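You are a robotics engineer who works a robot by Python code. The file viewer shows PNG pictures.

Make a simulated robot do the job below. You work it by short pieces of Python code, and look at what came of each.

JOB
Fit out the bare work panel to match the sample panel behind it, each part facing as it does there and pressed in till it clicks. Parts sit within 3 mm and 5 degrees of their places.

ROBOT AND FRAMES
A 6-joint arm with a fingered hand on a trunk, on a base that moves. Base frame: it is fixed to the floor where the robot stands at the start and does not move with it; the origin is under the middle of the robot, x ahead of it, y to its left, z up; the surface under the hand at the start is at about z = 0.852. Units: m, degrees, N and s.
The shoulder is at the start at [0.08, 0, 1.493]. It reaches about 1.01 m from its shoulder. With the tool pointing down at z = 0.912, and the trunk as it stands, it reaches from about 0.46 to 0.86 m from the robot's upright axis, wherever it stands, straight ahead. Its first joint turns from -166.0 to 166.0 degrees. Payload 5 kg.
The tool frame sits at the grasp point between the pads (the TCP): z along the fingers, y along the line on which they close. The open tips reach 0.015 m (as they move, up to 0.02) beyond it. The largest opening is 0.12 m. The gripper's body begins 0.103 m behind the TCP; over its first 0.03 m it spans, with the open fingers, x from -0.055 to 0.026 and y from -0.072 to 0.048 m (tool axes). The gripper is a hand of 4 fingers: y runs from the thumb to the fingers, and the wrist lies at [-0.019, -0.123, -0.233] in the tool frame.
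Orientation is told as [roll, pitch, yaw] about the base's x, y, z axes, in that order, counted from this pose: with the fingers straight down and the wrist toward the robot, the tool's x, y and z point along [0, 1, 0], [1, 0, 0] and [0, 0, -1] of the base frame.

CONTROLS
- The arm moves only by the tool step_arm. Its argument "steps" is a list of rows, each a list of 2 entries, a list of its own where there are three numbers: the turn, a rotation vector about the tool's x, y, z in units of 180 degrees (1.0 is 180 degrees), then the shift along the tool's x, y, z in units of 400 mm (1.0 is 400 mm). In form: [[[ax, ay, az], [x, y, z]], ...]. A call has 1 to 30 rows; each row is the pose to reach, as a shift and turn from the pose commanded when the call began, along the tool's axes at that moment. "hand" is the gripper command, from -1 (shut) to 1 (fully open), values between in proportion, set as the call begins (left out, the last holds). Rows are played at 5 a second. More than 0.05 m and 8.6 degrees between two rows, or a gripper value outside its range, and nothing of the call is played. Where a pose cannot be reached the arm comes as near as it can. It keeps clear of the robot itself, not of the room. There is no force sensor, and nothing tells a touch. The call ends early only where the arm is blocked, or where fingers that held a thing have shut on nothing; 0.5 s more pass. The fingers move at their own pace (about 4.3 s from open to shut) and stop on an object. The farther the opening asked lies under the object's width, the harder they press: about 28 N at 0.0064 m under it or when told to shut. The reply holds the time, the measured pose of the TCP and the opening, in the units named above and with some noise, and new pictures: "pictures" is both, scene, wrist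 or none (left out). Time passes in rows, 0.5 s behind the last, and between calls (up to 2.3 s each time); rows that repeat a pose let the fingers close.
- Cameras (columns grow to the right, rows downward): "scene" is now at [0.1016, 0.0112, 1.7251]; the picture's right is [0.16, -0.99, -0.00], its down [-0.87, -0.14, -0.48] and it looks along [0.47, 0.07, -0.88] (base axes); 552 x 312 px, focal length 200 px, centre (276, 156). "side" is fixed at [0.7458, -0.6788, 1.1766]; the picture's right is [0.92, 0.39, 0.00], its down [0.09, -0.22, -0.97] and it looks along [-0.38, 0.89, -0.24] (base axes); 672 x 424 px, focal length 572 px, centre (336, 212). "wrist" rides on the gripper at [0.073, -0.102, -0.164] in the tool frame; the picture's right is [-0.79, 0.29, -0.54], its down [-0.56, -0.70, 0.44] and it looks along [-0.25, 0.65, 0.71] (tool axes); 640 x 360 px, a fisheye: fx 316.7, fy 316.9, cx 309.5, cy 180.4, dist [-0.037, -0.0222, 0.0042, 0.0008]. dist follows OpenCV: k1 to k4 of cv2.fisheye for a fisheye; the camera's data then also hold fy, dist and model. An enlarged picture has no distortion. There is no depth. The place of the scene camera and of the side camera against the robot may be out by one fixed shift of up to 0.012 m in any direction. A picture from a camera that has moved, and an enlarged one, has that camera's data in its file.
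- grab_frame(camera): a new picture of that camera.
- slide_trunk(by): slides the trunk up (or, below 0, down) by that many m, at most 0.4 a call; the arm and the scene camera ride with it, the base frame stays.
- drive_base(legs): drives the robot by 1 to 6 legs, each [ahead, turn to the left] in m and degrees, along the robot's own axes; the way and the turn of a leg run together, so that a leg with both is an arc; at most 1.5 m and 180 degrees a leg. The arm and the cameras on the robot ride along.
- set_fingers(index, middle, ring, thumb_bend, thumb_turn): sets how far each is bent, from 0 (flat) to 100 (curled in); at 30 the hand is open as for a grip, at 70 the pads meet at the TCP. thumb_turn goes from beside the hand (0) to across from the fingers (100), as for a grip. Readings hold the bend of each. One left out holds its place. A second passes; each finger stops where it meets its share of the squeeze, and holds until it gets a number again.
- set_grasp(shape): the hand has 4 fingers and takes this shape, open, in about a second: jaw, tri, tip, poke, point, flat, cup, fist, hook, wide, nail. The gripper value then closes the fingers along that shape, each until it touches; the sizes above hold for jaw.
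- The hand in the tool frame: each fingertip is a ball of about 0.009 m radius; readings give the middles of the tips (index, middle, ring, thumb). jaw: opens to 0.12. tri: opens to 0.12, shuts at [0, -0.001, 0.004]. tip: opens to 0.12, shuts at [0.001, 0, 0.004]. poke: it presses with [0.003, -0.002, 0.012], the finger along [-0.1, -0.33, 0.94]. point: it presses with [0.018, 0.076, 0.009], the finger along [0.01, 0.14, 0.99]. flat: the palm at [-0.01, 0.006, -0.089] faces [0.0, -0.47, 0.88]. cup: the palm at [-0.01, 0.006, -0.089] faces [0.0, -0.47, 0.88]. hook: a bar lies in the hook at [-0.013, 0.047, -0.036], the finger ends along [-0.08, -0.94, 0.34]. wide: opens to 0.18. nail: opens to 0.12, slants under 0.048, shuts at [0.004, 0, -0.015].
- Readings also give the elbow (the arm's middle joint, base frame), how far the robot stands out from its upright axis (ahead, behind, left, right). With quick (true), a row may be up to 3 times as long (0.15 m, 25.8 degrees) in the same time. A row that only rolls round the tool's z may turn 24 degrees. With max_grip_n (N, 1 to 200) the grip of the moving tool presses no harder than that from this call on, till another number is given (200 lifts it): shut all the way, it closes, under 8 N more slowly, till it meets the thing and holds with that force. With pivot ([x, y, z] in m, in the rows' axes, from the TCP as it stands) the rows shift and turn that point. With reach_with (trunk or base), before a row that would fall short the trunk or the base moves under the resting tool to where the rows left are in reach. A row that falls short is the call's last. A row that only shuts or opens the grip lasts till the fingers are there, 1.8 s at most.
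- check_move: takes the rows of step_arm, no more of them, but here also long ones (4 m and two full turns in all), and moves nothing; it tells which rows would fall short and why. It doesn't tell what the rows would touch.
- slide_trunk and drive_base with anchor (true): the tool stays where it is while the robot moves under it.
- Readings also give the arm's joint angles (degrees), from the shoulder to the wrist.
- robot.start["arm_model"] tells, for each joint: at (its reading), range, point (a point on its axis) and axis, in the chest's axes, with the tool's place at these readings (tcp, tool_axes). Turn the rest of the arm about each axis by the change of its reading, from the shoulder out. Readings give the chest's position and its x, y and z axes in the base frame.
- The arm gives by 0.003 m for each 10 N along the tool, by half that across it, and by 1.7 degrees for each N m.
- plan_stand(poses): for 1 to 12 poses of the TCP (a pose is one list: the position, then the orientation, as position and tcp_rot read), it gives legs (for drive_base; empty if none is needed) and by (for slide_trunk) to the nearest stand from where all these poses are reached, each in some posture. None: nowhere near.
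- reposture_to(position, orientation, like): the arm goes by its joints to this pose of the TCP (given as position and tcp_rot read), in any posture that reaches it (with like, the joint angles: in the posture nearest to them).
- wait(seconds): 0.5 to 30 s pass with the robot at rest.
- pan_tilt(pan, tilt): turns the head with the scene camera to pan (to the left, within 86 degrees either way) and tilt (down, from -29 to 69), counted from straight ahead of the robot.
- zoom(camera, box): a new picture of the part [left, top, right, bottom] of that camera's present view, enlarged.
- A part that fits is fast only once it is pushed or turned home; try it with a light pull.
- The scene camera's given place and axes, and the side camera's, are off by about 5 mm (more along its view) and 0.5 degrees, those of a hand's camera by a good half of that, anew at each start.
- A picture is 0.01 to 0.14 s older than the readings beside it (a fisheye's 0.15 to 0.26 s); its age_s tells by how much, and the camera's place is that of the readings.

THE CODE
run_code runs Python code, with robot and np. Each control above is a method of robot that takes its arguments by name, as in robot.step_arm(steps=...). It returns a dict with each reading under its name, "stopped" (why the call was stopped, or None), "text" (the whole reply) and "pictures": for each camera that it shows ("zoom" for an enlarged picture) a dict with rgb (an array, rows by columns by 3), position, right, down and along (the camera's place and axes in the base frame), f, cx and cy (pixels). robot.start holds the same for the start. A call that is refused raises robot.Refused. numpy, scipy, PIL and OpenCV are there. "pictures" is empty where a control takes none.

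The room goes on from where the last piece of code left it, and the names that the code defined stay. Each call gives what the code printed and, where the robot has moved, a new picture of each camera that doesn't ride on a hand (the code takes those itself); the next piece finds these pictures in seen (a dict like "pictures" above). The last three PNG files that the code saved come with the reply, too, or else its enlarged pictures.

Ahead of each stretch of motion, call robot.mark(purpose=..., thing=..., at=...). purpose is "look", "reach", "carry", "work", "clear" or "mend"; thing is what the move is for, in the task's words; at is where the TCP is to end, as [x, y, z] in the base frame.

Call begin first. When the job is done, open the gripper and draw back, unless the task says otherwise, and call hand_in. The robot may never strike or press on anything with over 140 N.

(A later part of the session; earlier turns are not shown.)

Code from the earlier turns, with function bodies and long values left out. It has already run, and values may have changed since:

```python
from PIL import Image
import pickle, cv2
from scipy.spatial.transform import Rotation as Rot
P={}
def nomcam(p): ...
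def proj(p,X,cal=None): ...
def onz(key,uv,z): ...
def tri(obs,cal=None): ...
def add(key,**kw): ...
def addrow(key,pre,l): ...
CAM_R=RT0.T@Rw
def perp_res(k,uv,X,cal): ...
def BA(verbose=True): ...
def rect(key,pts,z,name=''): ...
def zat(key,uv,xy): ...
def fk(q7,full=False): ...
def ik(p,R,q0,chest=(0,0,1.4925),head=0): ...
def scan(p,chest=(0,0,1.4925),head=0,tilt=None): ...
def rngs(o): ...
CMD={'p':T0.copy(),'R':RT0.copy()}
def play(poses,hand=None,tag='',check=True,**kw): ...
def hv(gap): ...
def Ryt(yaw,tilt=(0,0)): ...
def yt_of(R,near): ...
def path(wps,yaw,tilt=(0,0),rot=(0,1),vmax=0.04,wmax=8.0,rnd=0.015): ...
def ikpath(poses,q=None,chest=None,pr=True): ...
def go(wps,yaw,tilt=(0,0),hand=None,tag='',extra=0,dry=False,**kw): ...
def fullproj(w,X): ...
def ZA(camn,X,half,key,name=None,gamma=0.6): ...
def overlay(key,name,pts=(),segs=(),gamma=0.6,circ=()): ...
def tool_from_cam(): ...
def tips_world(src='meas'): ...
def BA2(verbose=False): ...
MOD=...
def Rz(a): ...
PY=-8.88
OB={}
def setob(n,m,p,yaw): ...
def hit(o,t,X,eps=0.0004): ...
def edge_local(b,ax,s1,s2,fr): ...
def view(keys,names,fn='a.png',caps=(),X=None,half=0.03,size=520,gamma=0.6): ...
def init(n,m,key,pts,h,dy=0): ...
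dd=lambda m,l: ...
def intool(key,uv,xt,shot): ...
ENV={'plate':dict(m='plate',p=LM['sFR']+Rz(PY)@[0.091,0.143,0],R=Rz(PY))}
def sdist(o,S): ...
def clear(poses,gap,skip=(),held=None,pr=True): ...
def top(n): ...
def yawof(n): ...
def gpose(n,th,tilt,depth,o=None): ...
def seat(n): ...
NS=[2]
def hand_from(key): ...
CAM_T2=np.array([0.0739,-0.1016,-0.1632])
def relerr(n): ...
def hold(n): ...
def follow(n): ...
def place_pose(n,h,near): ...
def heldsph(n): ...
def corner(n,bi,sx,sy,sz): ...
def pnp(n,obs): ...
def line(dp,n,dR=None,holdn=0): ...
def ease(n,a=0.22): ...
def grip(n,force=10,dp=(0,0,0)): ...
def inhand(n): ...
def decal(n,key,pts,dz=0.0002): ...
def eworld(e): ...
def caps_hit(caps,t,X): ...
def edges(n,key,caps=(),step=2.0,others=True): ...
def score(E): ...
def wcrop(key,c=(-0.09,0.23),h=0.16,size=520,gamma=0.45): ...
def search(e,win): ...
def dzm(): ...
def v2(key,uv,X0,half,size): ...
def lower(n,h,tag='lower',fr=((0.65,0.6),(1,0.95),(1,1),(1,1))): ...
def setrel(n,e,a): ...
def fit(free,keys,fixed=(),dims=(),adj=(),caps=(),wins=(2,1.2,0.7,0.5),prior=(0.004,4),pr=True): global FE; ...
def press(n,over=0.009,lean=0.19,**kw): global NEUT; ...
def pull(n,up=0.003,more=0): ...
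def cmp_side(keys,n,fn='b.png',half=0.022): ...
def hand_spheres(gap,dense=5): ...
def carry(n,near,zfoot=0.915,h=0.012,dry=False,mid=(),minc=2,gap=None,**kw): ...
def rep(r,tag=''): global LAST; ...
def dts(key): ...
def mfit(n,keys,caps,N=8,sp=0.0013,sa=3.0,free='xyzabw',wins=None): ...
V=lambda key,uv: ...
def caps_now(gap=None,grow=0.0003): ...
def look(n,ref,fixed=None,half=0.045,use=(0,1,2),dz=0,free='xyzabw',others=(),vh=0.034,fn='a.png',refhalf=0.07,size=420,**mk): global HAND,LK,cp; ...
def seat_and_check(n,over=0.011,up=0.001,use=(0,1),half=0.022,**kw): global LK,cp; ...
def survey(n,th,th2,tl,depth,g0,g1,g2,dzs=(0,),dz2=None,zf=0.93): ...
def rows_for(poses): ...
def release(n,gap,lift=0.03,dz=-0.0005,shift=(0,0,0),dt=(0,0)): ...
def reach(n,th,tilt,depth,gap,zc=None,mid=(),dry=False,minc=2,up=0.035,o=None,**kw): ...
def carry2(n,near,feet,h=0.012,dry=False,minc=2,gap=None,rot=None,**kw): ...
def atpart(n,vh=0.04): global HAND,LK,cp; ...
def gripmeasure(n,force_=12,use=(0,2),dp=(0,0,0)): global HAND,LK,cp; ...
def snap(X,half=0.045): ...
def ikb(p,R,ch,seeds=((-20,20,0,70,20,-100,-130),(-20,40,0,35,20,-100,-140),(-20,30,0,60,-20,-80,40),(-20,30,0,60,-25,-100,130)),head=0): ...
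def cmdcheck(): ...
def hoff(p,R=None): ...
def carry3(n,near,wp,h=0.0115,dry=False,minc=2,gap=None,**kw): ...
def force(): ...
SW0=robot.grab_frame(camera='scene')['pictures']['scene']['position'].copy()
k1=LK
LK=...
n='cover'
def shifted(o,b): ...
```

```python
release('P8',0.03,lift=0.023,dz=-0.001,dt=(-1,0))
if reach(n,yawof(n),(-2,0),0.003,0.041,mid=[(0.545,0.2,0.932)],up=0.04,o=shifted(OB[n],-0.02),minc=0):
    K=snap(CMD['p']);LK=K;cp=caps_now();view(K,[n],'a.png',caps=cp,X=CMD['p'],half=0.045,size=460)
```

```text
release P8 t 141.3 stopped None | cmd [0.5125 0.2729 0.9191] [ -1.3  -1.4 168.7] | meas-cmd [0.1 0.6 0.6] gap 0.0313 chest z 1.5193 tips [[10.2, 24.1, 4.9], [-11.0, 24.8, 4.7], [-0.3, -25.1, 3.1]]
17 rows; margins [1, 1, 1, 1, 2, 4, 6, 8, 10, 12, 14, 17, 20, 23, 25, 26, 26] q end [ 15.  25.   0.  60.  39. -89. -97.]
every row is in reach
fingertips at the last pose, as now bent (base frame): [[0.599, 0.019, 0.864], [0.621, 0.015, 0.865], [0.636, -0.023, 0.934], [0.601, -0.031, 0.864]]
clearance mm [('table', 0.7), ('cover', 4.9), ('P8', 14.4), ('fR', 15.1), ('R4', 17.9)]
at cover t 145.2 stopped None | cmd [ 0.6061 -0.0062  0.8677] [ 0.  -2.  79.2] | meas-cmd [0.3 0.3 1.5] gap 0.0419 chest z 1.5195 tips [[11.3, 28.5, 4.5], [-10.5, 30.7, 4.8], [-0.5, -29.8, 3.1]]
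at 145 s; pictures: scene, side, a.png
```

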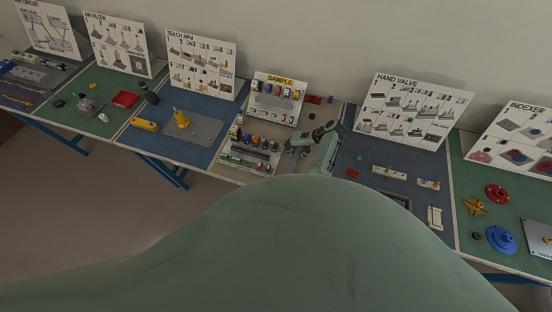

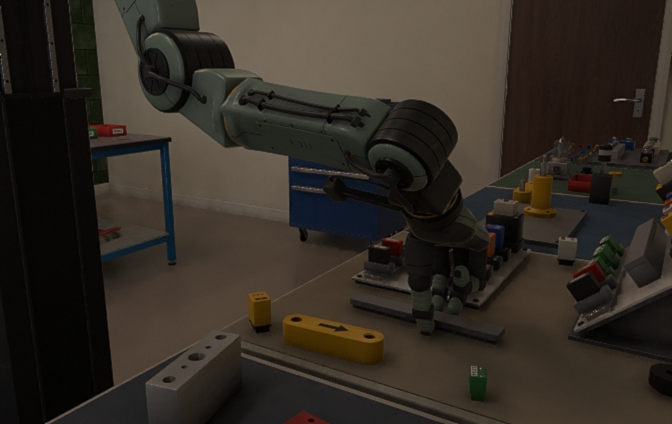

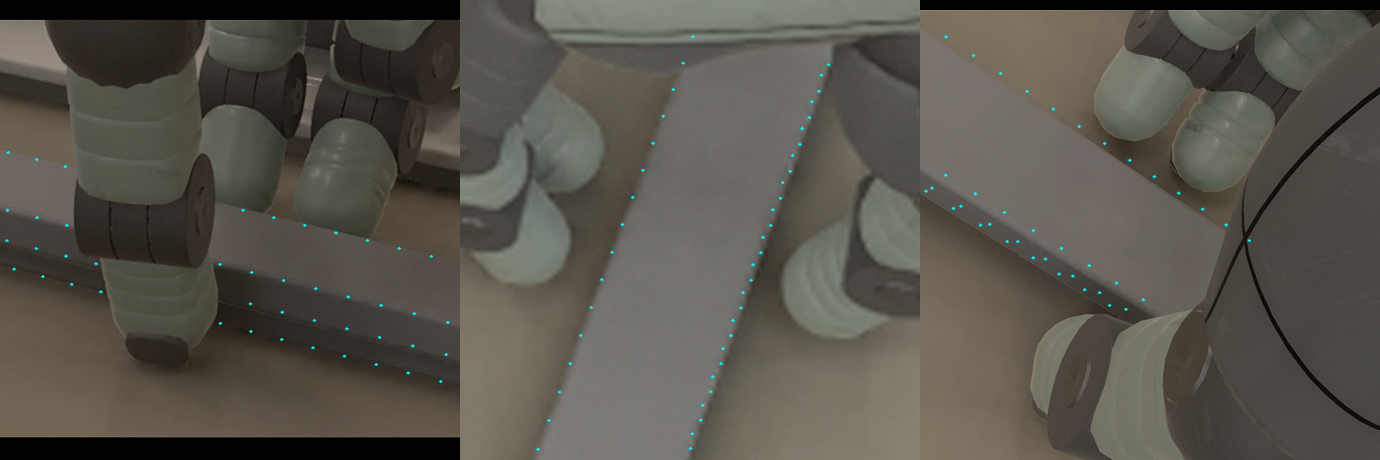

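```python
def lookcover(wrist=False,fn='a.png',sp=0.001,sa=1.0,others=(),search_=True,dz=0):
    global LK,cp
    n='cover';k=NS[0];NS[0]+=1;K=[];o=OB[n];cp=caps_now();fixed=[m for m in OB if m!=n]
    E=[o['p']+o['R']@[0,s*0.085,0.008] for s in(-1,1)]
    for j,X in enumerate(E):
        ZA('side',X,0.07,'d%d_%d'%(k,j));ZA('scene',X,0.11,'s%d_%d'%(k,j));K+=['d%d_%d'%(k,j),'s%d_%d'%(k,j)]
    fit({},[K[1],K[3]],fixed=fixed,adj=[[K[1],K[3]]],caps=cp,wins=(1,0.6,0.5),pr=False)
    if wrist:
        kw='w%d_1'%k;ZA('wrist',E[1],0.06,kw);Rn,_=nomcam(P[kw]);P[kw]['position']=CMD['p']+hoff(CMD['p'])+[0,0,dz]+Rn@CAM_R.T@CAM_T2
        fit({},[kw],fixed=['D','KS','K7','P6','H6','R1','blue'],adj=[[kw]],caps=cp,wins=(2,1.2,0.7,0.5));K.append(kw)
    if search_: mfit(n,K,cp,sp=sp,sa=sa)
    else: fit({n:'xyzabw'},K,caps=cp,wins=(1.5,1,0.6,0.45))
    LK=K;relerr(n);E=[OB[n]['p']+OB[n]['R']@[0,s*0.092,0.008] for s in(-1,1)]
    Image.fromarray(np.hstack([view([kk],[n]+list(others),None,caps=cp,X=E[int(kk[-1])],half=0.03,size=330) for kk in K])).save(fn)
grip(n,12,(0,0,-0.0006))
lookcover(sa=1.8)
```

```text
grip cover t 147.1 stopped None | cmd [ 0.6061 -0.0062  0.8671] [ 0.  -2.  79.2] | meas-cmd [ 0.3 -0.2  1.6] gap 0.0225 chest z 1.5195 tips [[11.0, 16.9, 5.7], [-11.7, 17.5, 3.1], [0.0, -24.5, 2.6]]
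  search [157, 156, 154, 151, 149, 142] of 465  cover [ 0.5869 -0.0056  0.8518] [-0.1 -1.9 79.6]  pts 183 res 0.12
at 147 s; pictures: scene, side, a.png
```

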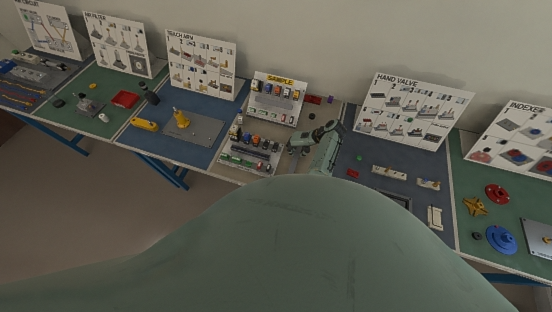

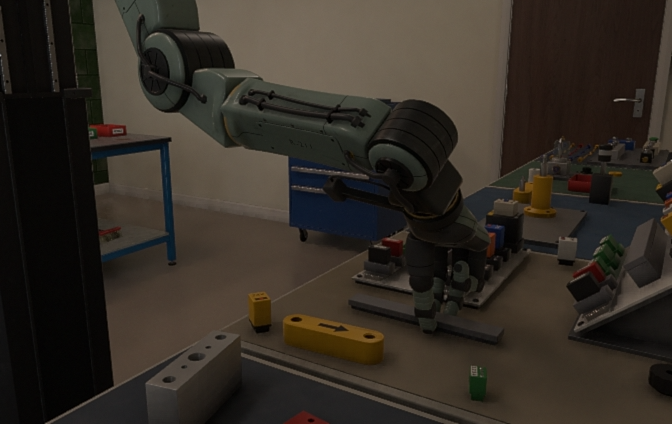

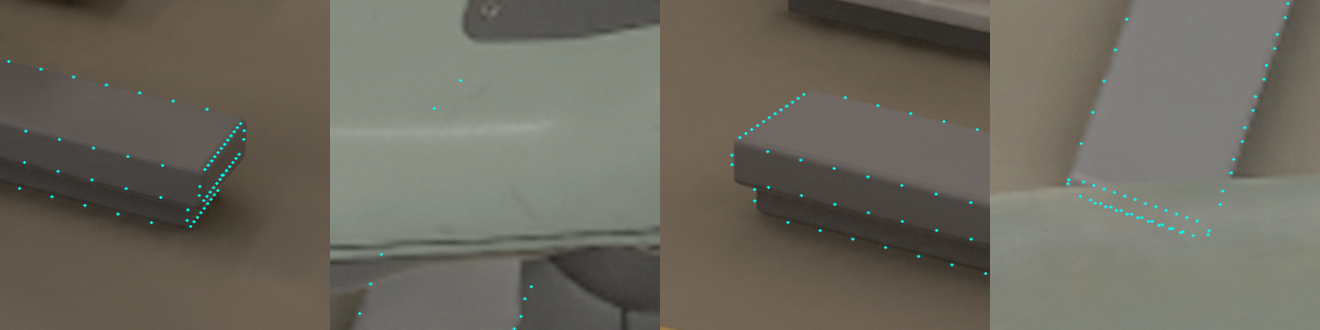

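```python
OB[n]['R']=Rz(79.6)@Rot.from_euler('y',-0.8,degrees=True).as_matrix();hold(n)
if carry2(n,-9,[0.905,(0.572,0.09,0.916),0.903],h=0.0135,vmax=0.02,wmax=7):
    lookcover(wrist=True,sa=1.2,others=['D'])
```

```text
21 rows; margins [25, 23, 20, 21, 24, 28, 32, 36, 40, 43, 44, 44, 44, 45, 47, 45, 44, 45, 45, 45, 45] q end [-29.   5.   0.  95. -24. -70.  41.]
every row is in reach
fingertips at the last pose, as now bent (base frame): [[0.587, 0.208, 0.903], [0.584, 0.187, 0.904], [0.554, 0.169, 0.979], [0.545, 0.204, 0.904]]
clearance mm [('fK', 4.1), ('orange', 4.5), ('D', 6.5), ('fR', 6.6), ('R2', 12.2)]
[0.5691 0.2004 0.907 ] -9.3 [-1.2 -0. ]
carry cover t 151.4 stopped None | cmd [0.5691 0.2004 0.907 ] [-0.  -1.2 -9.3] | meas-cmd [-1.2 -0.1  0.4] gap 0.0203 chest z 1.5195 tips [[11.0, 16.9, 5.7], [-11.3, 16.8, 4.6], [0.0, -24.5, 2.6]]
  pts 586 res 0.11 ('adj', [-0.0, -1.7, 1.2, 0.2, 0.7, 1.0])
  search [171, 167, 165, 163, 161, 158] of 456  foot - seat (panel axes) mm [ 0.75 -0.92 12.49] deg [-0.7 -0.8 -0.6]
  cover [0.5685 0.2204 0.8906] [-0.8  0.  -9.8]  pts 222 res 0.12 
  foot - seat (panel axes) mm [ 0.71 -0.78 12.34] deg [-0.8  0.  -0.9]
at 151 s; pictures: scene, side, a.png
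```

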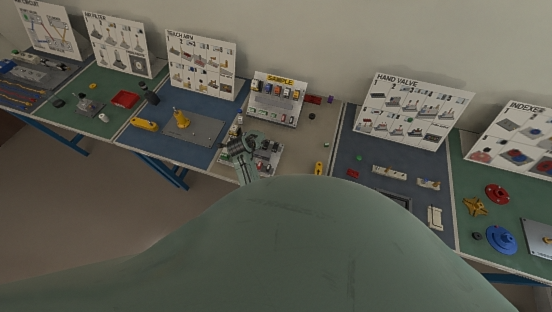

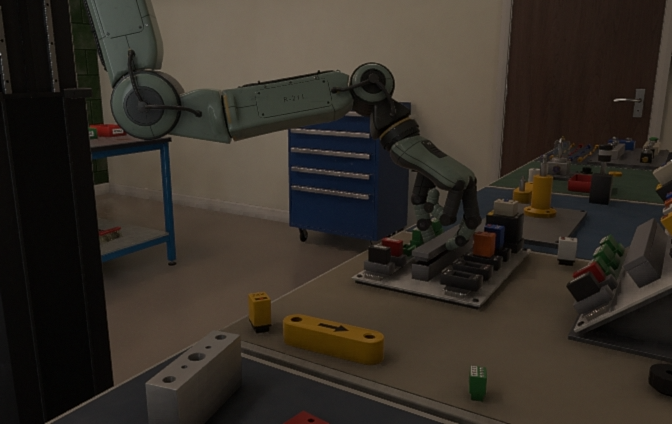

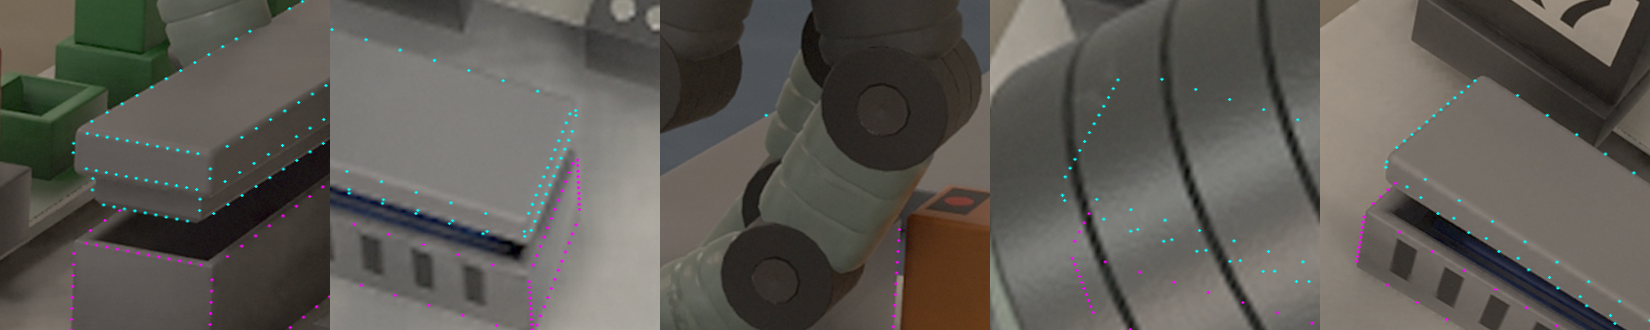

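```python
ZA('side',OB[n]['p']+OB[n]['R']@[0,-0.04,0.008],0.075,'dm')
KK=[LK[0],LK[1],LK[4],'dm'];fit({n:'xyzabw'},KK,caps=cp,wins=(0.8,0.6,0.45));relerr(n)
lower(n,0.0092)
def lookcover(fn='a.png',dz=0,sp=0.0007,sa=0.4):
    global LK,cp
    n='cover';k=NS[0];NS[0]+=1;o=OB[n];cp=caps_now();fixed=[m for m in OB if m!=n];X=lambda b:OB[n]['p']+OB[n]['R']@[0,b,0.006]
    K=['d%d'%k,'s%d'%k,'w%d'%k,'dm%d'%k,'wm%d'%k];ZA('side',X(-0.085),0.065,K[0]);ZA('scene',X(-0.06),0.11,K[1]);ZA('wrist',X(0.085),0.06,K[2]);ZA('side',X(-0.03),0.07,K[3]);ZA('wrist',X(0.02),0.06,K[4])
    fit({},[K[1]],fixed=fixed,adj=[[K[1]]],caps=cp,wins=(1,0.6,0.5),pr=False)
    for kw in(K[2],K[4]): Rn,_=nomcam(P[kw]);P[kw]['position']=CMD['p']+hoff(CMD['p'])+[0,0,dz]+Rn@CAM_R.T@CAM_T2
    fit({},[K[2],K[4]],fixed=['D','KS','K7','P6','H6','R1','blue','R2','orange'],adj=[[K[2],K[4]]],caps=cp,wins=(2,1.2,0.7,0.5))
    mfit(n,K,cp,sp=sp,sa=sa);LK=K;relerr(n)
    Image.fromarray(np.hstack([view([kk],[n,'D'],None,caps=cp,X=X(b),half=h,size=520) for kk,b,h in[(K[0],-0.075,0.035),(K[1],-0.075,0.04),(K[2],0.075,0.04)]])).save(fn)
lookcover()
```

```text
cover [0.5683 0.2204 0.8905] [-0.8  0.7 -9.9]  pts 241 res 0.10 
  foot - seat (panel axes) mm [ 0.53 -0.77 12.22] deg [-0.8  0.7 -1. ]
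lower cover t 152.3 stopped None | cmd [0.5689 0.2011 0.9038] [ 0.8 -1.9 -8.3] | meas-cmd [ 0.5 -1.2  0.7] gap 0.0203 chest z 1.5195 tips [[11.0, 16.9, 5.7], [-11.3, 16.8, 4.6], [0.0, -24.5, 2.6]]
  pts 934 res 0.13 ('adj', [0.7, -1.8, 0.0, 1.1, -0.0, 1.1])
  search [230, 228, 227, 225, 225, 223] of 432  foot - seat (panel axes) mm [ 1.25 -0.16 10.  ] deg [-0.  -0.7 -0. ]
  cover [0.5691 0.2209 0.8883] [-0.  -0.9 -9. ]  pts 326 res 0.10 
  foot - seat (panel axes) mm [ 1.26 -0.2  10.04] deg [-0.  -0.9 -0.1]
at 152 s; pictures: scene, side, a.png
```

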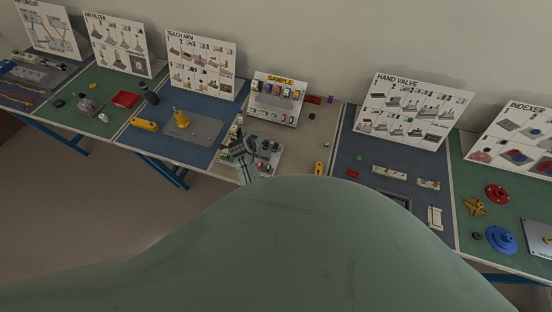

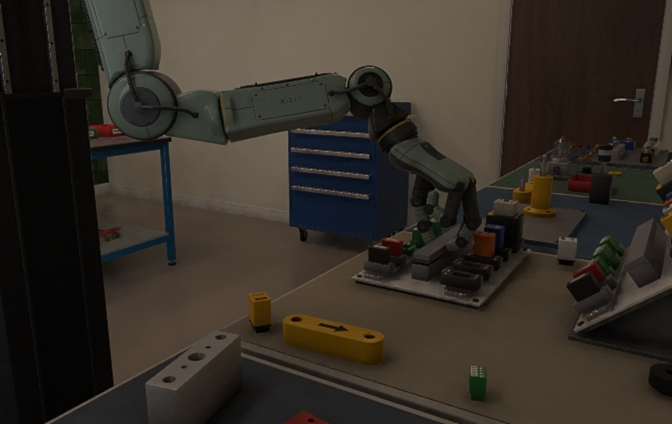

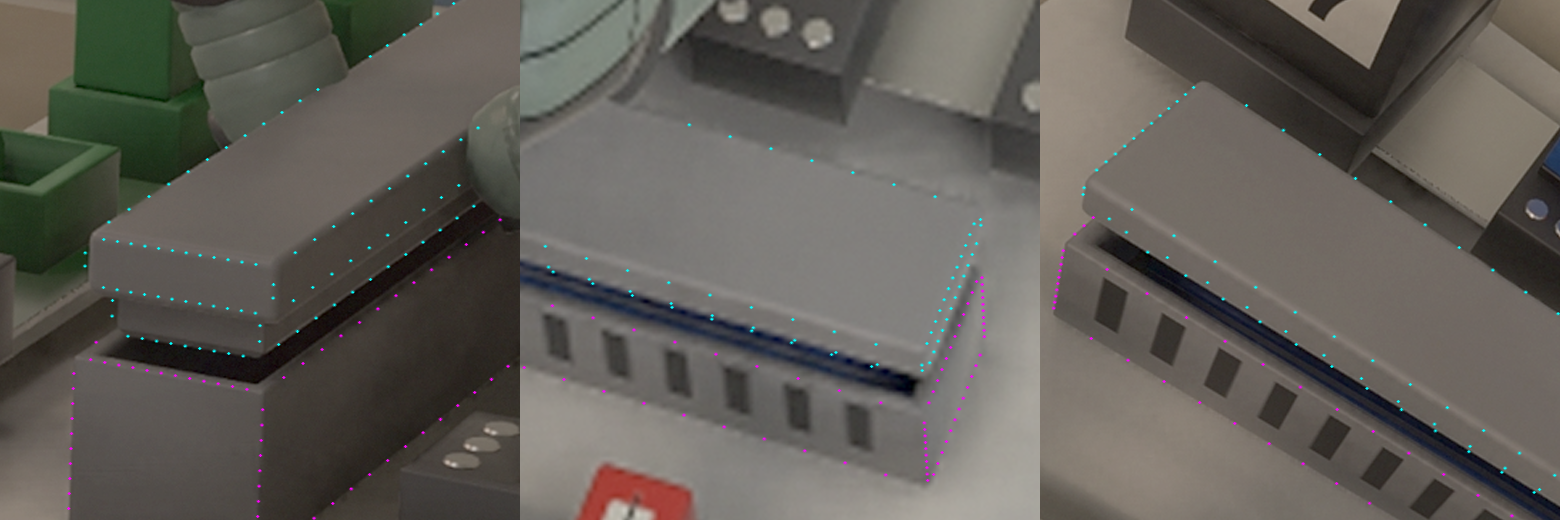

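```python
setrel(n,[1.4,-0.1,10.0],[0,0,0])
press(n,0.014,lean=0.16,max_grip_n=16)
setrel(n,[0,0,0.3],[0,0,0]);lookcover(dz=dzm(),sp=0.001,sa=0.7)
```

```text
press cover t 154.2 stopped None | cmd [0.5696 0.2022 0.8798] [ 0.8 -1.9 -8.3] | meas-cmd [ 0.2 -0.5 14.3] gap 0.0192 chest z 1.5195 tips [[11.2, 15.8, 4.9], [-11.1, 14.7, 4.2], [-0.1, -24.7, 3.0]]
  sway mm [-4.7 -2.1]
  pts 887 res 0.12 ('adj', [0.5, 0.4, -0.1, 0.6, 1.0, 0.7])
  search [169, 167, 166, 163, 160, 159] of 320  foot - seat (panel axes) mm [-0.68 -0.17  2.08] deg [0.6 0.2 0.5]
  cover [0.5672 0.2212 0.8804] [ 0.7  0.1 -8.4]  pts 258 res 0.15 
  foot - seat (panel axes) mm [-0.71 -0.16  2.11] deg [0.7 0.1 0.5]
at 154 s; pictures: scene, side, a.png
```

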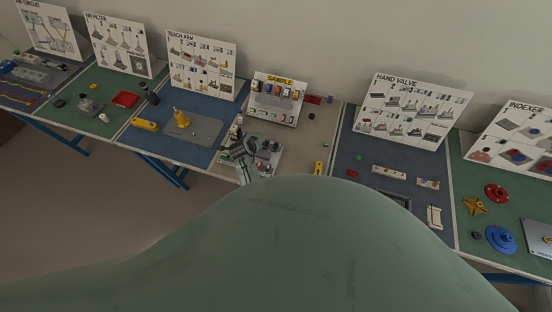

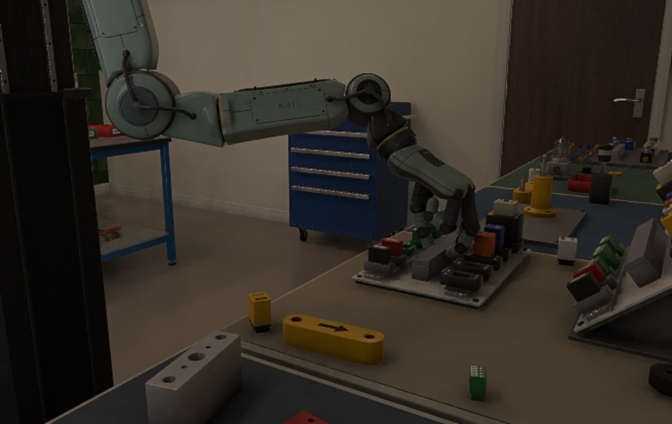

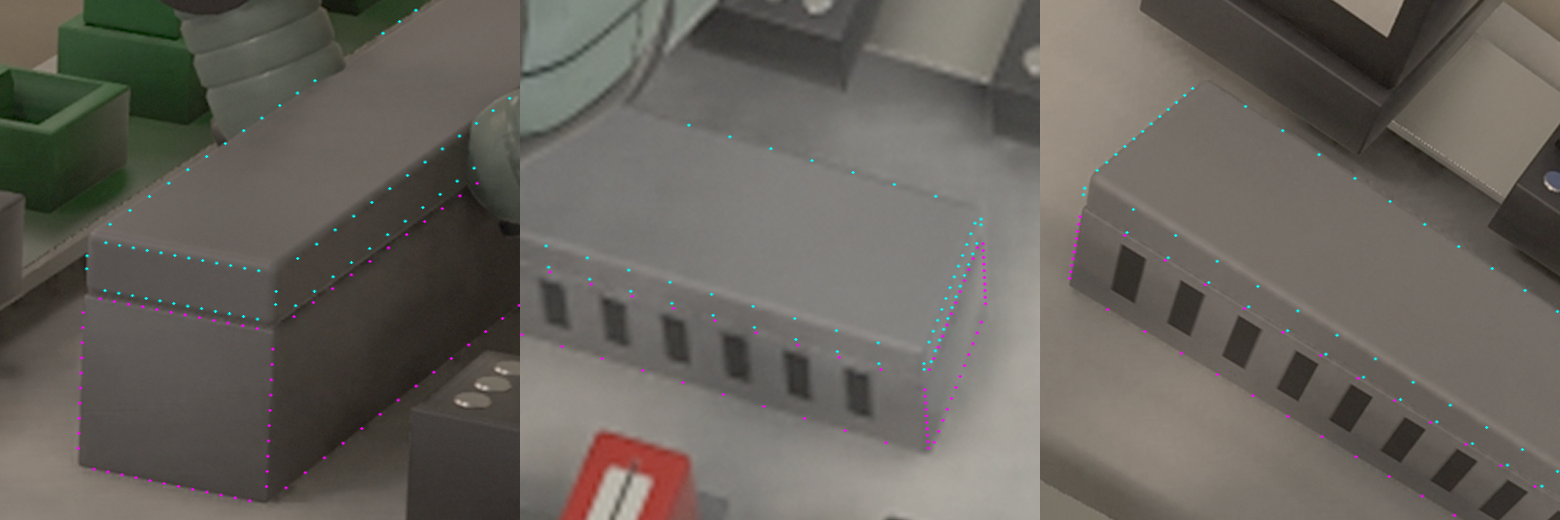

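```python
def crop(key,X,half,size=500,gamma=0.5):
    p=P[key];c=proj(p,X)[0]/2;h=np.abs(proj(p,np.array(X)+np.r_[np.eye(3),-np.eye(3)]*half)/2-c).max();k=size/(2*h)
    a=((np.array(p['rgb'])/255.)**gamma*255).astype(np.uint8)
    return cv2.warpAffine(a,np.array([[k,0,k*(0.5-c[0]+h)-0.5],[0,k,k*(0.5-c[1]+h)-0.5]]),(size,size),flags=cv2.INTER_CUBIC)
def stretch(im):
    im=im.astype(float);lo,hi=np.percentile(im,[1,99]);return np.clip((im-lo)/(hi-lo)*230+10,0,255).astype(np.uint8)
Dn=OB['D']['p']+OB['D']['R']@[0,-0.095,0];Df=OB['D']['p']+OB['D']['R']@[-0.005,0.095,0];sc=ENV['s_cover'];Sn=sc['p']+sc['R']@[0,-0.095,0.008]
ZA('side',Sn,0.07,'dsc')
Image.fromarray(np.hstack([stretch(crop(LK[0],Dn,0.02)),stretch(crop(LK[2],Df,0.02)),stretch(crop('dsc',Sn,0.02))])).save('a.png')
```

```text
at 154 s; pictures: a.png
```

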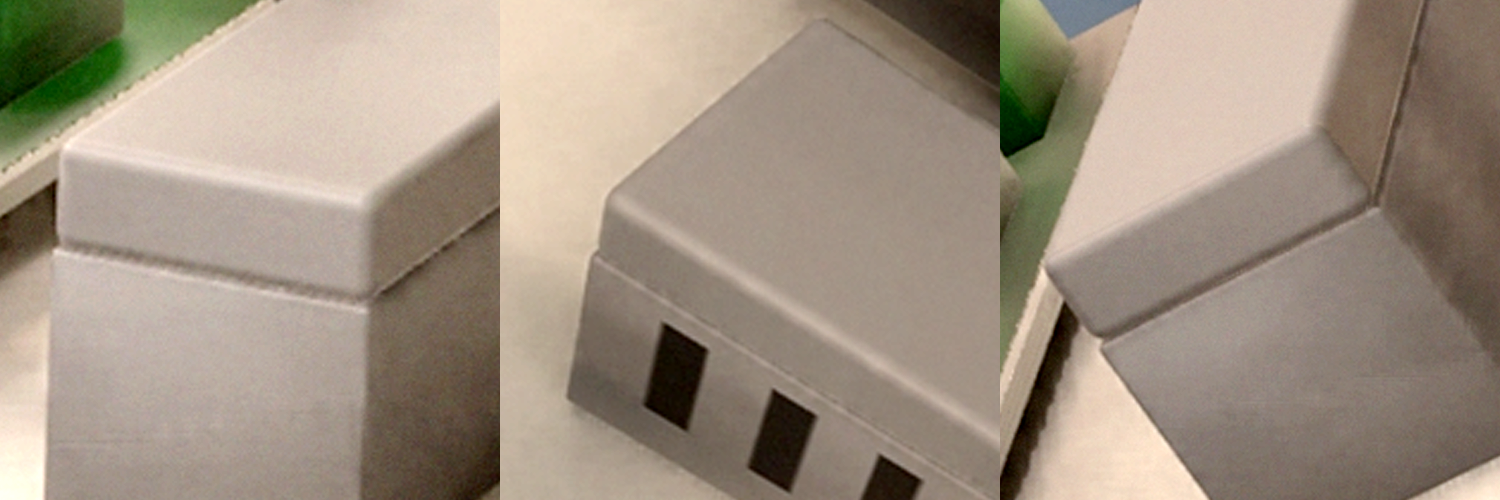

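```python
k1=LK;pull(n,0.0024)
MOD['cover']=[[27,206,8,16,1.2],[21,200,1.5,8,0.3]];setrel(n,[0.3,0,0],[0,0,0]);lookcover(dz=dzm(),sp=0.0005,sa=0.3)
Image.fromarray(np.hstack([stretch(crop(k,X,0.02,400)) for k,X in[(k1[0],Dn),(LK[0],Dn),(k1[2],Df),(LK[2],Df)]])).save('a.png')
```

```text
pull cover t 155.1 stopped None | cmd [0.5675 0.2014 0.8962] [ 0.8 -1.9 -8.3] | meas-cmd [ 0.5 -0.  -0.1] gap 0.0184 chest z 1.5189 tips [[11.2, 16.3, 5.0], [-10.8, 16.4, 5.2], [0.1, -24.0, 2.7]]
  sway mm [0.8 0. ]
  pts 883 res 0.13 ('adj', [1.3, 0.2, 1.0, 0.7, 0.0, 1.2])
  search [175, 174, 173, 172, 171, 170] of 324  foot - seat (panel axes) mm [-0.48 -0.2   1.46] deg [ 0.4 -0.1  0.4]
  cover [0.5674 0.2212 0.8798] [ 0.3  0.1 -8.4]  pts 265 res 0.16 
  foot - seat (panel axes) mm [-0.51 -0.12  1.49] deg [0.3 0.1 0.5]
at 155 s; pictures: scene, side, a.png
```

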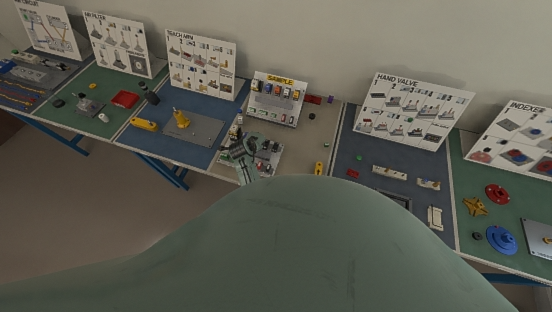

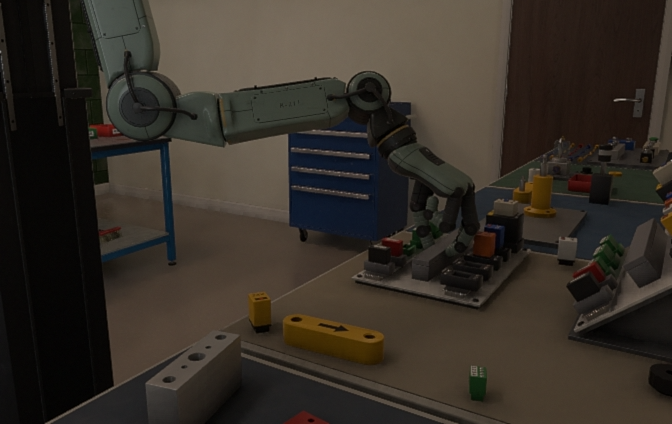

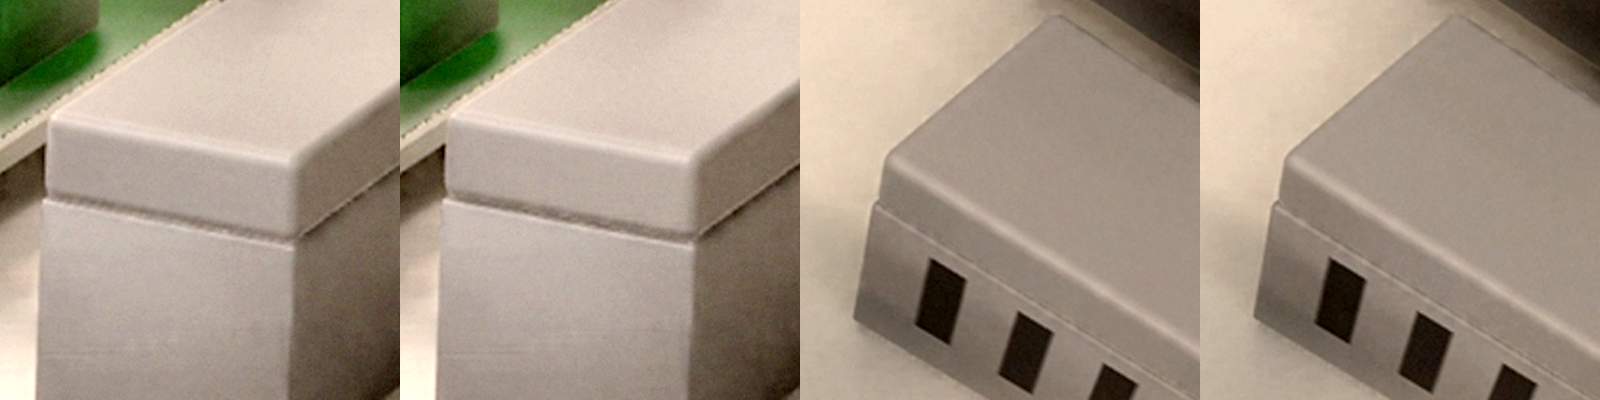

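```python
for n,o in OB.items(): print(n,o['p'].round(4),round(yawof(n),1))
print(list(ENV))
```

```text
R1 [0.6398 0.2527 0.8864] -8.9
R2 [0.6321 0.2031 0.8864] -8.9
R3 [0.6244 0.1536 0.8864] -8.9
R4 [0.6167 0.1041 0.8863] -8.9
F1 [0.4955 0.1594 0.8843] -8.9
F2 [0.4888 0.1158 0.8843] -8.9
H4 [0.5043 0.2158 0.8823] -8.9
H6 [0.5232 0.3375 0.8823] -8.9
H8 [0.5136 0.2752 0.8822] -8.9
D [0.5679 0.2213 0.8863] -8.8
KS [0.6495 0.3151 0.8863] -8.9
blue [0.6396 0.2527 0.8784] -9.4
white [0.7536 0.3194 0.8522] 0.3
orange [0.6321 0.2031 0.8784] -8.9
yellow [ 0.4047 -0.1024  0.8522] 134.2
K7 [0.6495 0.315  0.8784] -8.3
aux [0.6494 0.3153 0.9237] -9.1
fK [0.4888 0.1158 0.8763] -8.9
fR [0.4955 0.1594 0.8763] -8.9
P6 [0.5232 0.3375 0.8743] -8.9
P4 [ 0.6807 -0.1511  0.8522] 10.3
P8 [0.5136 0.2752 0.8742] -8.9
cover [0.5674 0.2212 0.8798] -8.4
['plate', 's_plate', 's_blue', 's_R1', 's_orange', 's_R2', 's_white', 's_R3', 's_yellow', 's_R4', 's_fR', 's_F1', 's_fK', 's_F2', 's_P4', 's_H4', 's_P6', 's_H6', 's_P8', 's_H8', 's_K7', 's_KS', 's_cover', 's_D', 's_aux', 'link', 'cap', 'table', 'arm', 'post', 'board']
at 155 s; pictures: none, as the robot has not moved
```

```python
setrel('cover',[0.3,0,0],[0,0,0])
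for sh in (0,-0.0005,-0.001,-0.002):
    s=CMD['R']@[0,sh,0]
    for g in(0.031,0.033,0.035):
        print(sh,g,clear([(CMD['p']+s+[0,0,z],CMD['R']) for z in np.linspace(-0.0015,0.045,10)],g,pr=False)[:3])
print(clear([(CMD['p'],CMD['R'])],0.025,pr=False))
for tl in [(0,0),(0,5),(4,0)]:
    survey('yellow',43,-100,tl,0.0105,0.035,0.024,0.033,dzs=(0.027,),zf=0.90)
```

```text
0 0.031 [('cover', -2.0), ('D', -0.9), ('orange', -0.5)]
0 0.033 [('orange', -1.2), ('cover', -1.0), ('D', -0.1)]
0 0.035 [('orange', -1.5), ('cover', 0.0), ('D', 0.8)]
-0.0005 0.031 [('cover', -1.5), ('D', -0.5), ('orange', -0.1)]
-0.0005 0.033 [('orange', -0.8), ('cover', -0.5), ('D', 0.4)]
-0.0005 0.035 [('orange', -1.1), ('cover', 0.5), ('D', 1.3)]
-0.001 0.031 [('cover', -1.0), ('D', -0.1), ('orange', 0.3)]
-0.001 0.033 [('orange', -0.4), ('cover', 0.0), ('D', 0.8)]
-0.001 0.035 [('orange', -0.7), ('cover', 1.0), ('D', 1.7)]
-0.002 0.031 [('cover', 0.0), ('D', 0.8), ('orange', 1.2)]
-0.002 0.033 [('orange', 0.5), ('cover', 1.0), ('D', 1.7)]
-0.002 0.035 [('orange', 0.2), ('cover', 2.0), ('D', 2.6)]
[('cover', -5.0), ('D', -2.1), ('orange', 2.2), ('R2', 7.7), ('R3', 11.0)]
yellow 43 -100 (0, 0) pick [('link', 6.9), ('table', 23.0)] place [('R4', 16.9), ('R3', 21.0)] open [('R4', 18.6)]
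    dz 0.027 [23, 17, 26, 28, 27, 27, 29, 32, 31, 24, 17, 11, 6, 3] press 9 [ -23.   32.    0.   55.  -32. -106.  119.]
yellow 43 -100 (0, 5) pick [('link', 6.0), ('table', 22.5)] place [('R4', 16.3), ('R3', 21.0)] open [('R4', 17.9)]
    dz 0.027 [19, 13, 22, 30, 28, 28, 29, 31, 35, 28, 20, 14, 8, 5] press 10 [ -24.   29.    0.   60.  -34. -105.  122.]
yellow 43 -100 (4, 0) pick [('link', 5.4), ('table', 21.2)] place [('R4', 15.5), ('R3', 22.3)] open [('R4', 17.0)]
    dz 0.027 [23, 16, 24, 28, 27, 28, 30, 33, 29, 22, 16, 10, 6, 4] press 9 [ -22.   30.    0.   60.  -29. -106.  117.]
at 155 s; pictures: none, as the robot has not moved
```

```python
release('cover',0.031,lift=0.045,dz=-0.0012,shift=CMD['R']@[0,-0.003,0])
K=snap(seat('cover')['p']+[0,0,0.01],0.09)
view(K[:2],[],'a.png',X=seat('cover')['p']+[0,0,0.01],half=0.09,size=600)
print(CMD['p'])
```

```text
release cover t 156.6 stopped None | cmd [0.5645 0.2019 0.9399] [ 0.8 -1.9 -8.3] | meas-cmd [-0.5  0.1  1.5] gap 0.0309 chest z 1.5193 tips [[11.4, 25.1, 4.9], [-10.5, 25.4, 4.6], [0.7, -25.0, 4.4]]
[0.56452703 0.20185212 0.93989869]
at 157 s; pictures: scene, side, a.png
```

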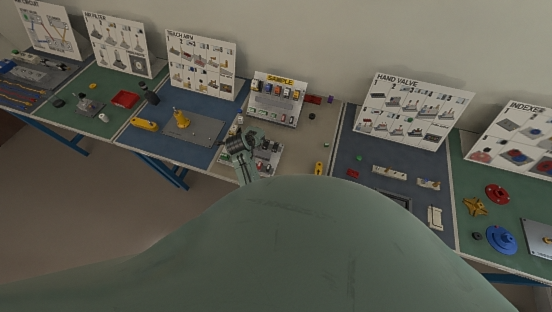

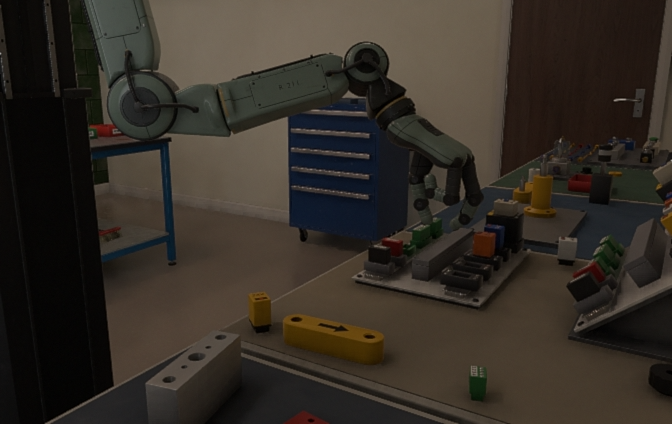

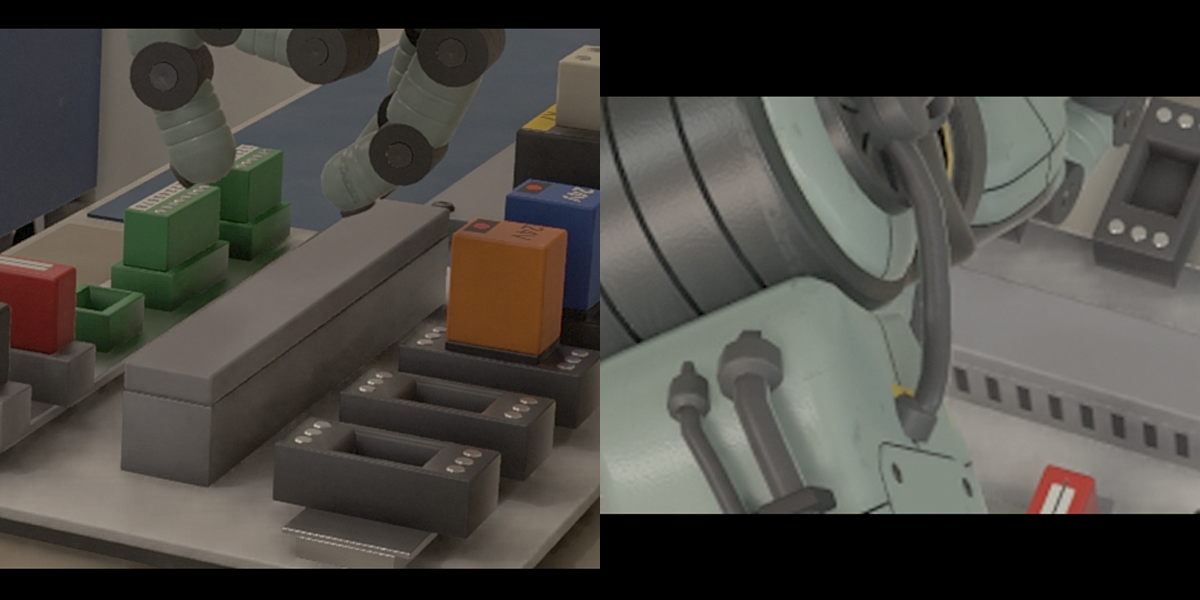

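```python
n='yellow';o0=dict(OB[n]);o0['p']=OB[n]['p'].copy();o0['R']=OB[n]['R'].copy()
K=snap(OB[n]['p']+[0,0,0.02]);LK=K;cp=caps_now()
view(K[:2],[n],'a.png',caps=cp,X=OB[n]['p']+[0,0,0.02],half=0.035,size=500)
fit({n:'xyw'},[K[0]],caps=cp)
print(OB[n]['p'],yawof(n),o0['p'])
reach(n,yawof(n)-91,(0,0),0.0105,0.036,mid=[(0.52,0.08,0.945)],up=0.04,dry=True,vmax=0.03)
```

```text
Traceback (most recent call last):
  File "code110", line 2, in <module>
    K=snap(OB[n]['p']+[0,0,0.02]);LK=K;cp=caps_now()
  File "code82", line 5, in snap
    ZA('side',X,max(half*1.5,0.065),'d%d'%k);ZA('scene',X,0.11,'s%d'%k);ZA('wrist',X,half,'w%d'%k)
                                                                        ~~^^^^^^^^^^^^^^^^^^^^^^^^
  File "code16", line 13, in ZA
    return Z(camn,[round(b) for b in box],key,name,2,gamma)
  File "code4", line 13, in Z
    p=robot.zoom(camera=cam,box=[float(b) for b in box])['pictures']['zoom']
      ~~~~~~~~~~^^^^^^^^^^^^^^^^^^^^^^^^^^^^^^^^^^^^^^^^
Refused: 408.0 is not a number from 0 to 360
at 157 s; pictures: 826_zoom.png, 828_zoom.png
```

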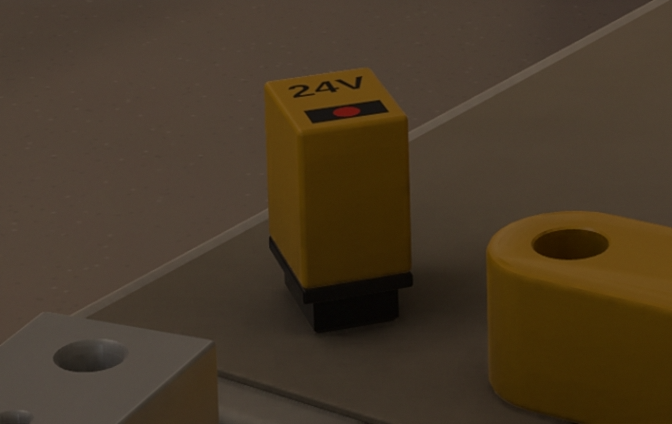

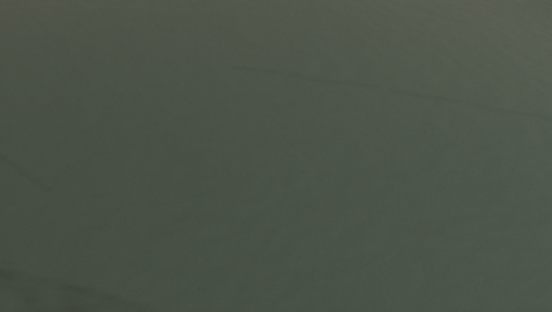

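```python
ZA('side',OB[n]['p']+[0,0,0.02],0.065,'dY');cp=caps_now()
fit({n:'xyw'},['dY'],caps=cp)
view(['dY'],[n],'a.png',caps=cp,X=OB[n]['p']+[0,0,0.02],half=0.035,size=600)
print(OB[n]['p'],yawof(n),o0['p'])
reach(n,yawof(n)-91,(0,0),0.0105,0.036,mid=[(0.52,0.08,0.945)],up=0.04,dry=True,vmax=0.03)
```

```text
yellow [ 0.4049 -0.1027  0.8522] [  0.    0.  134.2]  pts 158 res 0.10 
[ 0.40489514 -0.102711    0.8522    ] 134.20555701720377 [ 0.40474569 -0.1024372   0.8522    ]
16 rows; margins [42, 41, 37, 34, 32, 31, 30, 29, 30, 30, 26, 21, 19, 22, 23, 23] q end [ 39.  -8.   0. 107.  37. -92. -78.]
every row is in reach
fingertips at the last pose, as now bent (base frame): [[0.417, -0.077, 0.885], [0.432, -0.093, 0.885], [0.423, -0.132, 0.957], [0.387, -0.12, 0.886]]
clearance mm [('yellow', 3.8), ('link', 4.9), ('fK', 21.7), ('fR', 22.2), ('table', 22.8)]
NOT MOVED
at 157 s; pictures: scene, side, a.png
```

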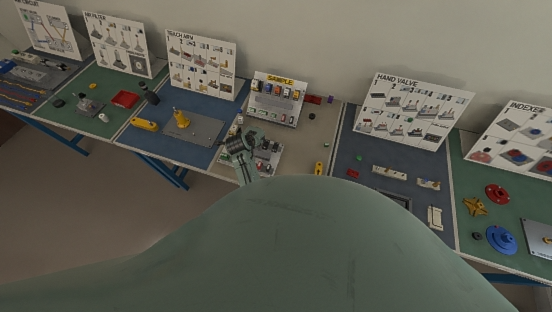

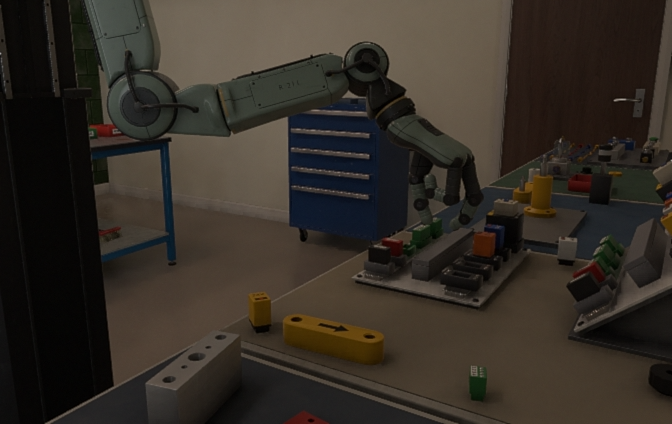

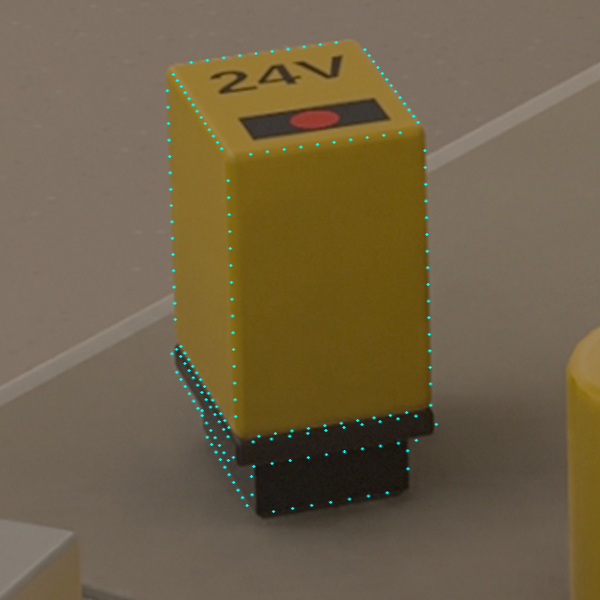

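```python
if reach(n,yawof(n)-91,(0,0),0.0105,0.036,mid=[(0.51,0.08,0.945)],up=0.04,vmax=0.03,extra=0) if False else reach(n,yawof(n)-91,(0,0),0.0105,0.036,mid=[(0.51,0.08,0.945)],up=0.04,vmax=0.03): atpart(n)
```

```text
16 rows; margins [42, 40, 37, 34, 31, 30, 29, 29, 29, 30, 26, 21, 19, 22, 23, 23] q end [ 39.  -8.   0. 107.  37. -92. -78.]
every row is in reach
fingertips at the last pose, as now bent (base frame): [[0.417, -0.077, 0.885], [0.432, -0.093, 0.885], [0.423, -0.132, 0.957], [0.387, -0.12, 0.886]]
clearance mm [('yellow', 3.8), ('link', 4.9), ('fR', 21.2), ('fK', 21.6), ('table', 22.8)]
at yellow t 160.1 stopped None | cmd [ 0.4063 -0.1017  0.8895] [ 0.   0.  43.2] | meas-cmd [-0.3 -0.4  0.2] gap 0.0345 chest z 1.5193 tips [[10.3, 26.9, 4.8], [-10.6, 27.5, 4.4], [-0.2, -27.9, 4.2]]
  pts 139 res 0.15 ('adj', [-0.6, 0.2, 0.0, 0.6, 0.6, 0.2])
  hand-cmd [-0.4 -1.   0.6] model [-1.  -0.2  0.2]
  in hand [ 0.7 -0.6 37.9] [179.8  -0.   -1. ]
at 160 s; pictures: scene, side, a.png
```

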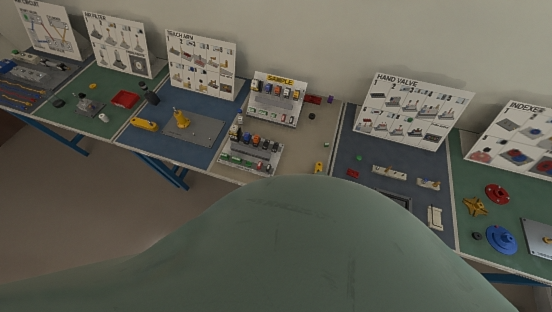

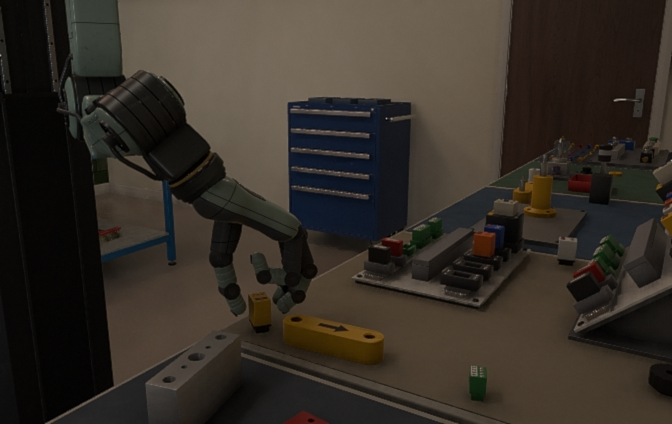

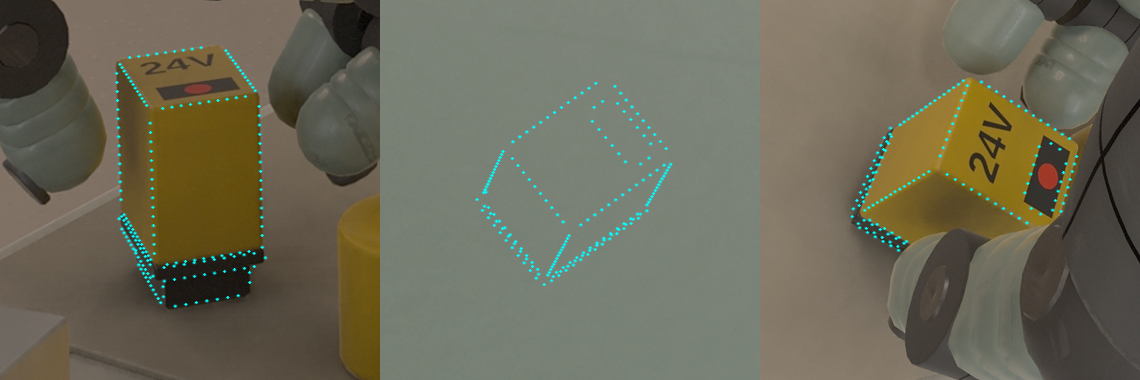

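```python
gripmeasure(n,12,use=(0,2)); hold(n)
carry2(n,-100,[0.893,(0.52,-0.02,0.897),0.899],h=0.0115,dry=True)
```

```text
grip yellow t 161.6 stopped None | cmd [ 0.4063 -0.1017  0.8895] [ 0.   0.  43.2] | meas-cmd [-0.2 -0.3  0.3] gap 0.0163 chest z 1.5193 tips [[12.0, 15.7, 4.4], [-11.3, 17.5, 5.2], [0.4, -18.8, 3.1]]
  search [168, 167, 166, 165, 162, 160] of 240  yellow [ 0.4055 -0.1033  0.8527] [  1.1   1.6 132.5]  pts 244 res 0.13 
  in hand [-0.1 -0.6 37.5] [-179.1   -1.6    0.7]
24 rows; margins [22, 19, 22, 28, 30, 29, 29, 29, 30, 32, 34, 37, 32, 26, 21, 16, 12, 8, 6, 5, 6, 6, 6, 6] q end [ -24.   30.    0.   61.  -35. -109.  116.]
every row is in reach
fingertips at the last pose, as now bent (base frame): [[0.626, 0.084, 0.923], [0.603, 0.086, 0.922], [0.583, 0.116, 0.997], [0.619, 0.12, 0.924]]
clearance mm [('R4', 4.5), ('link', 18.5), ('plate', 28.6), ('R3', 29.4), ('cover', 34.4)]
[0.617  0.1018 0.9267] -98.2 [-1.1  1.6]
NOT MOVED
at 162 s; pictures: scene, side, a.png
```

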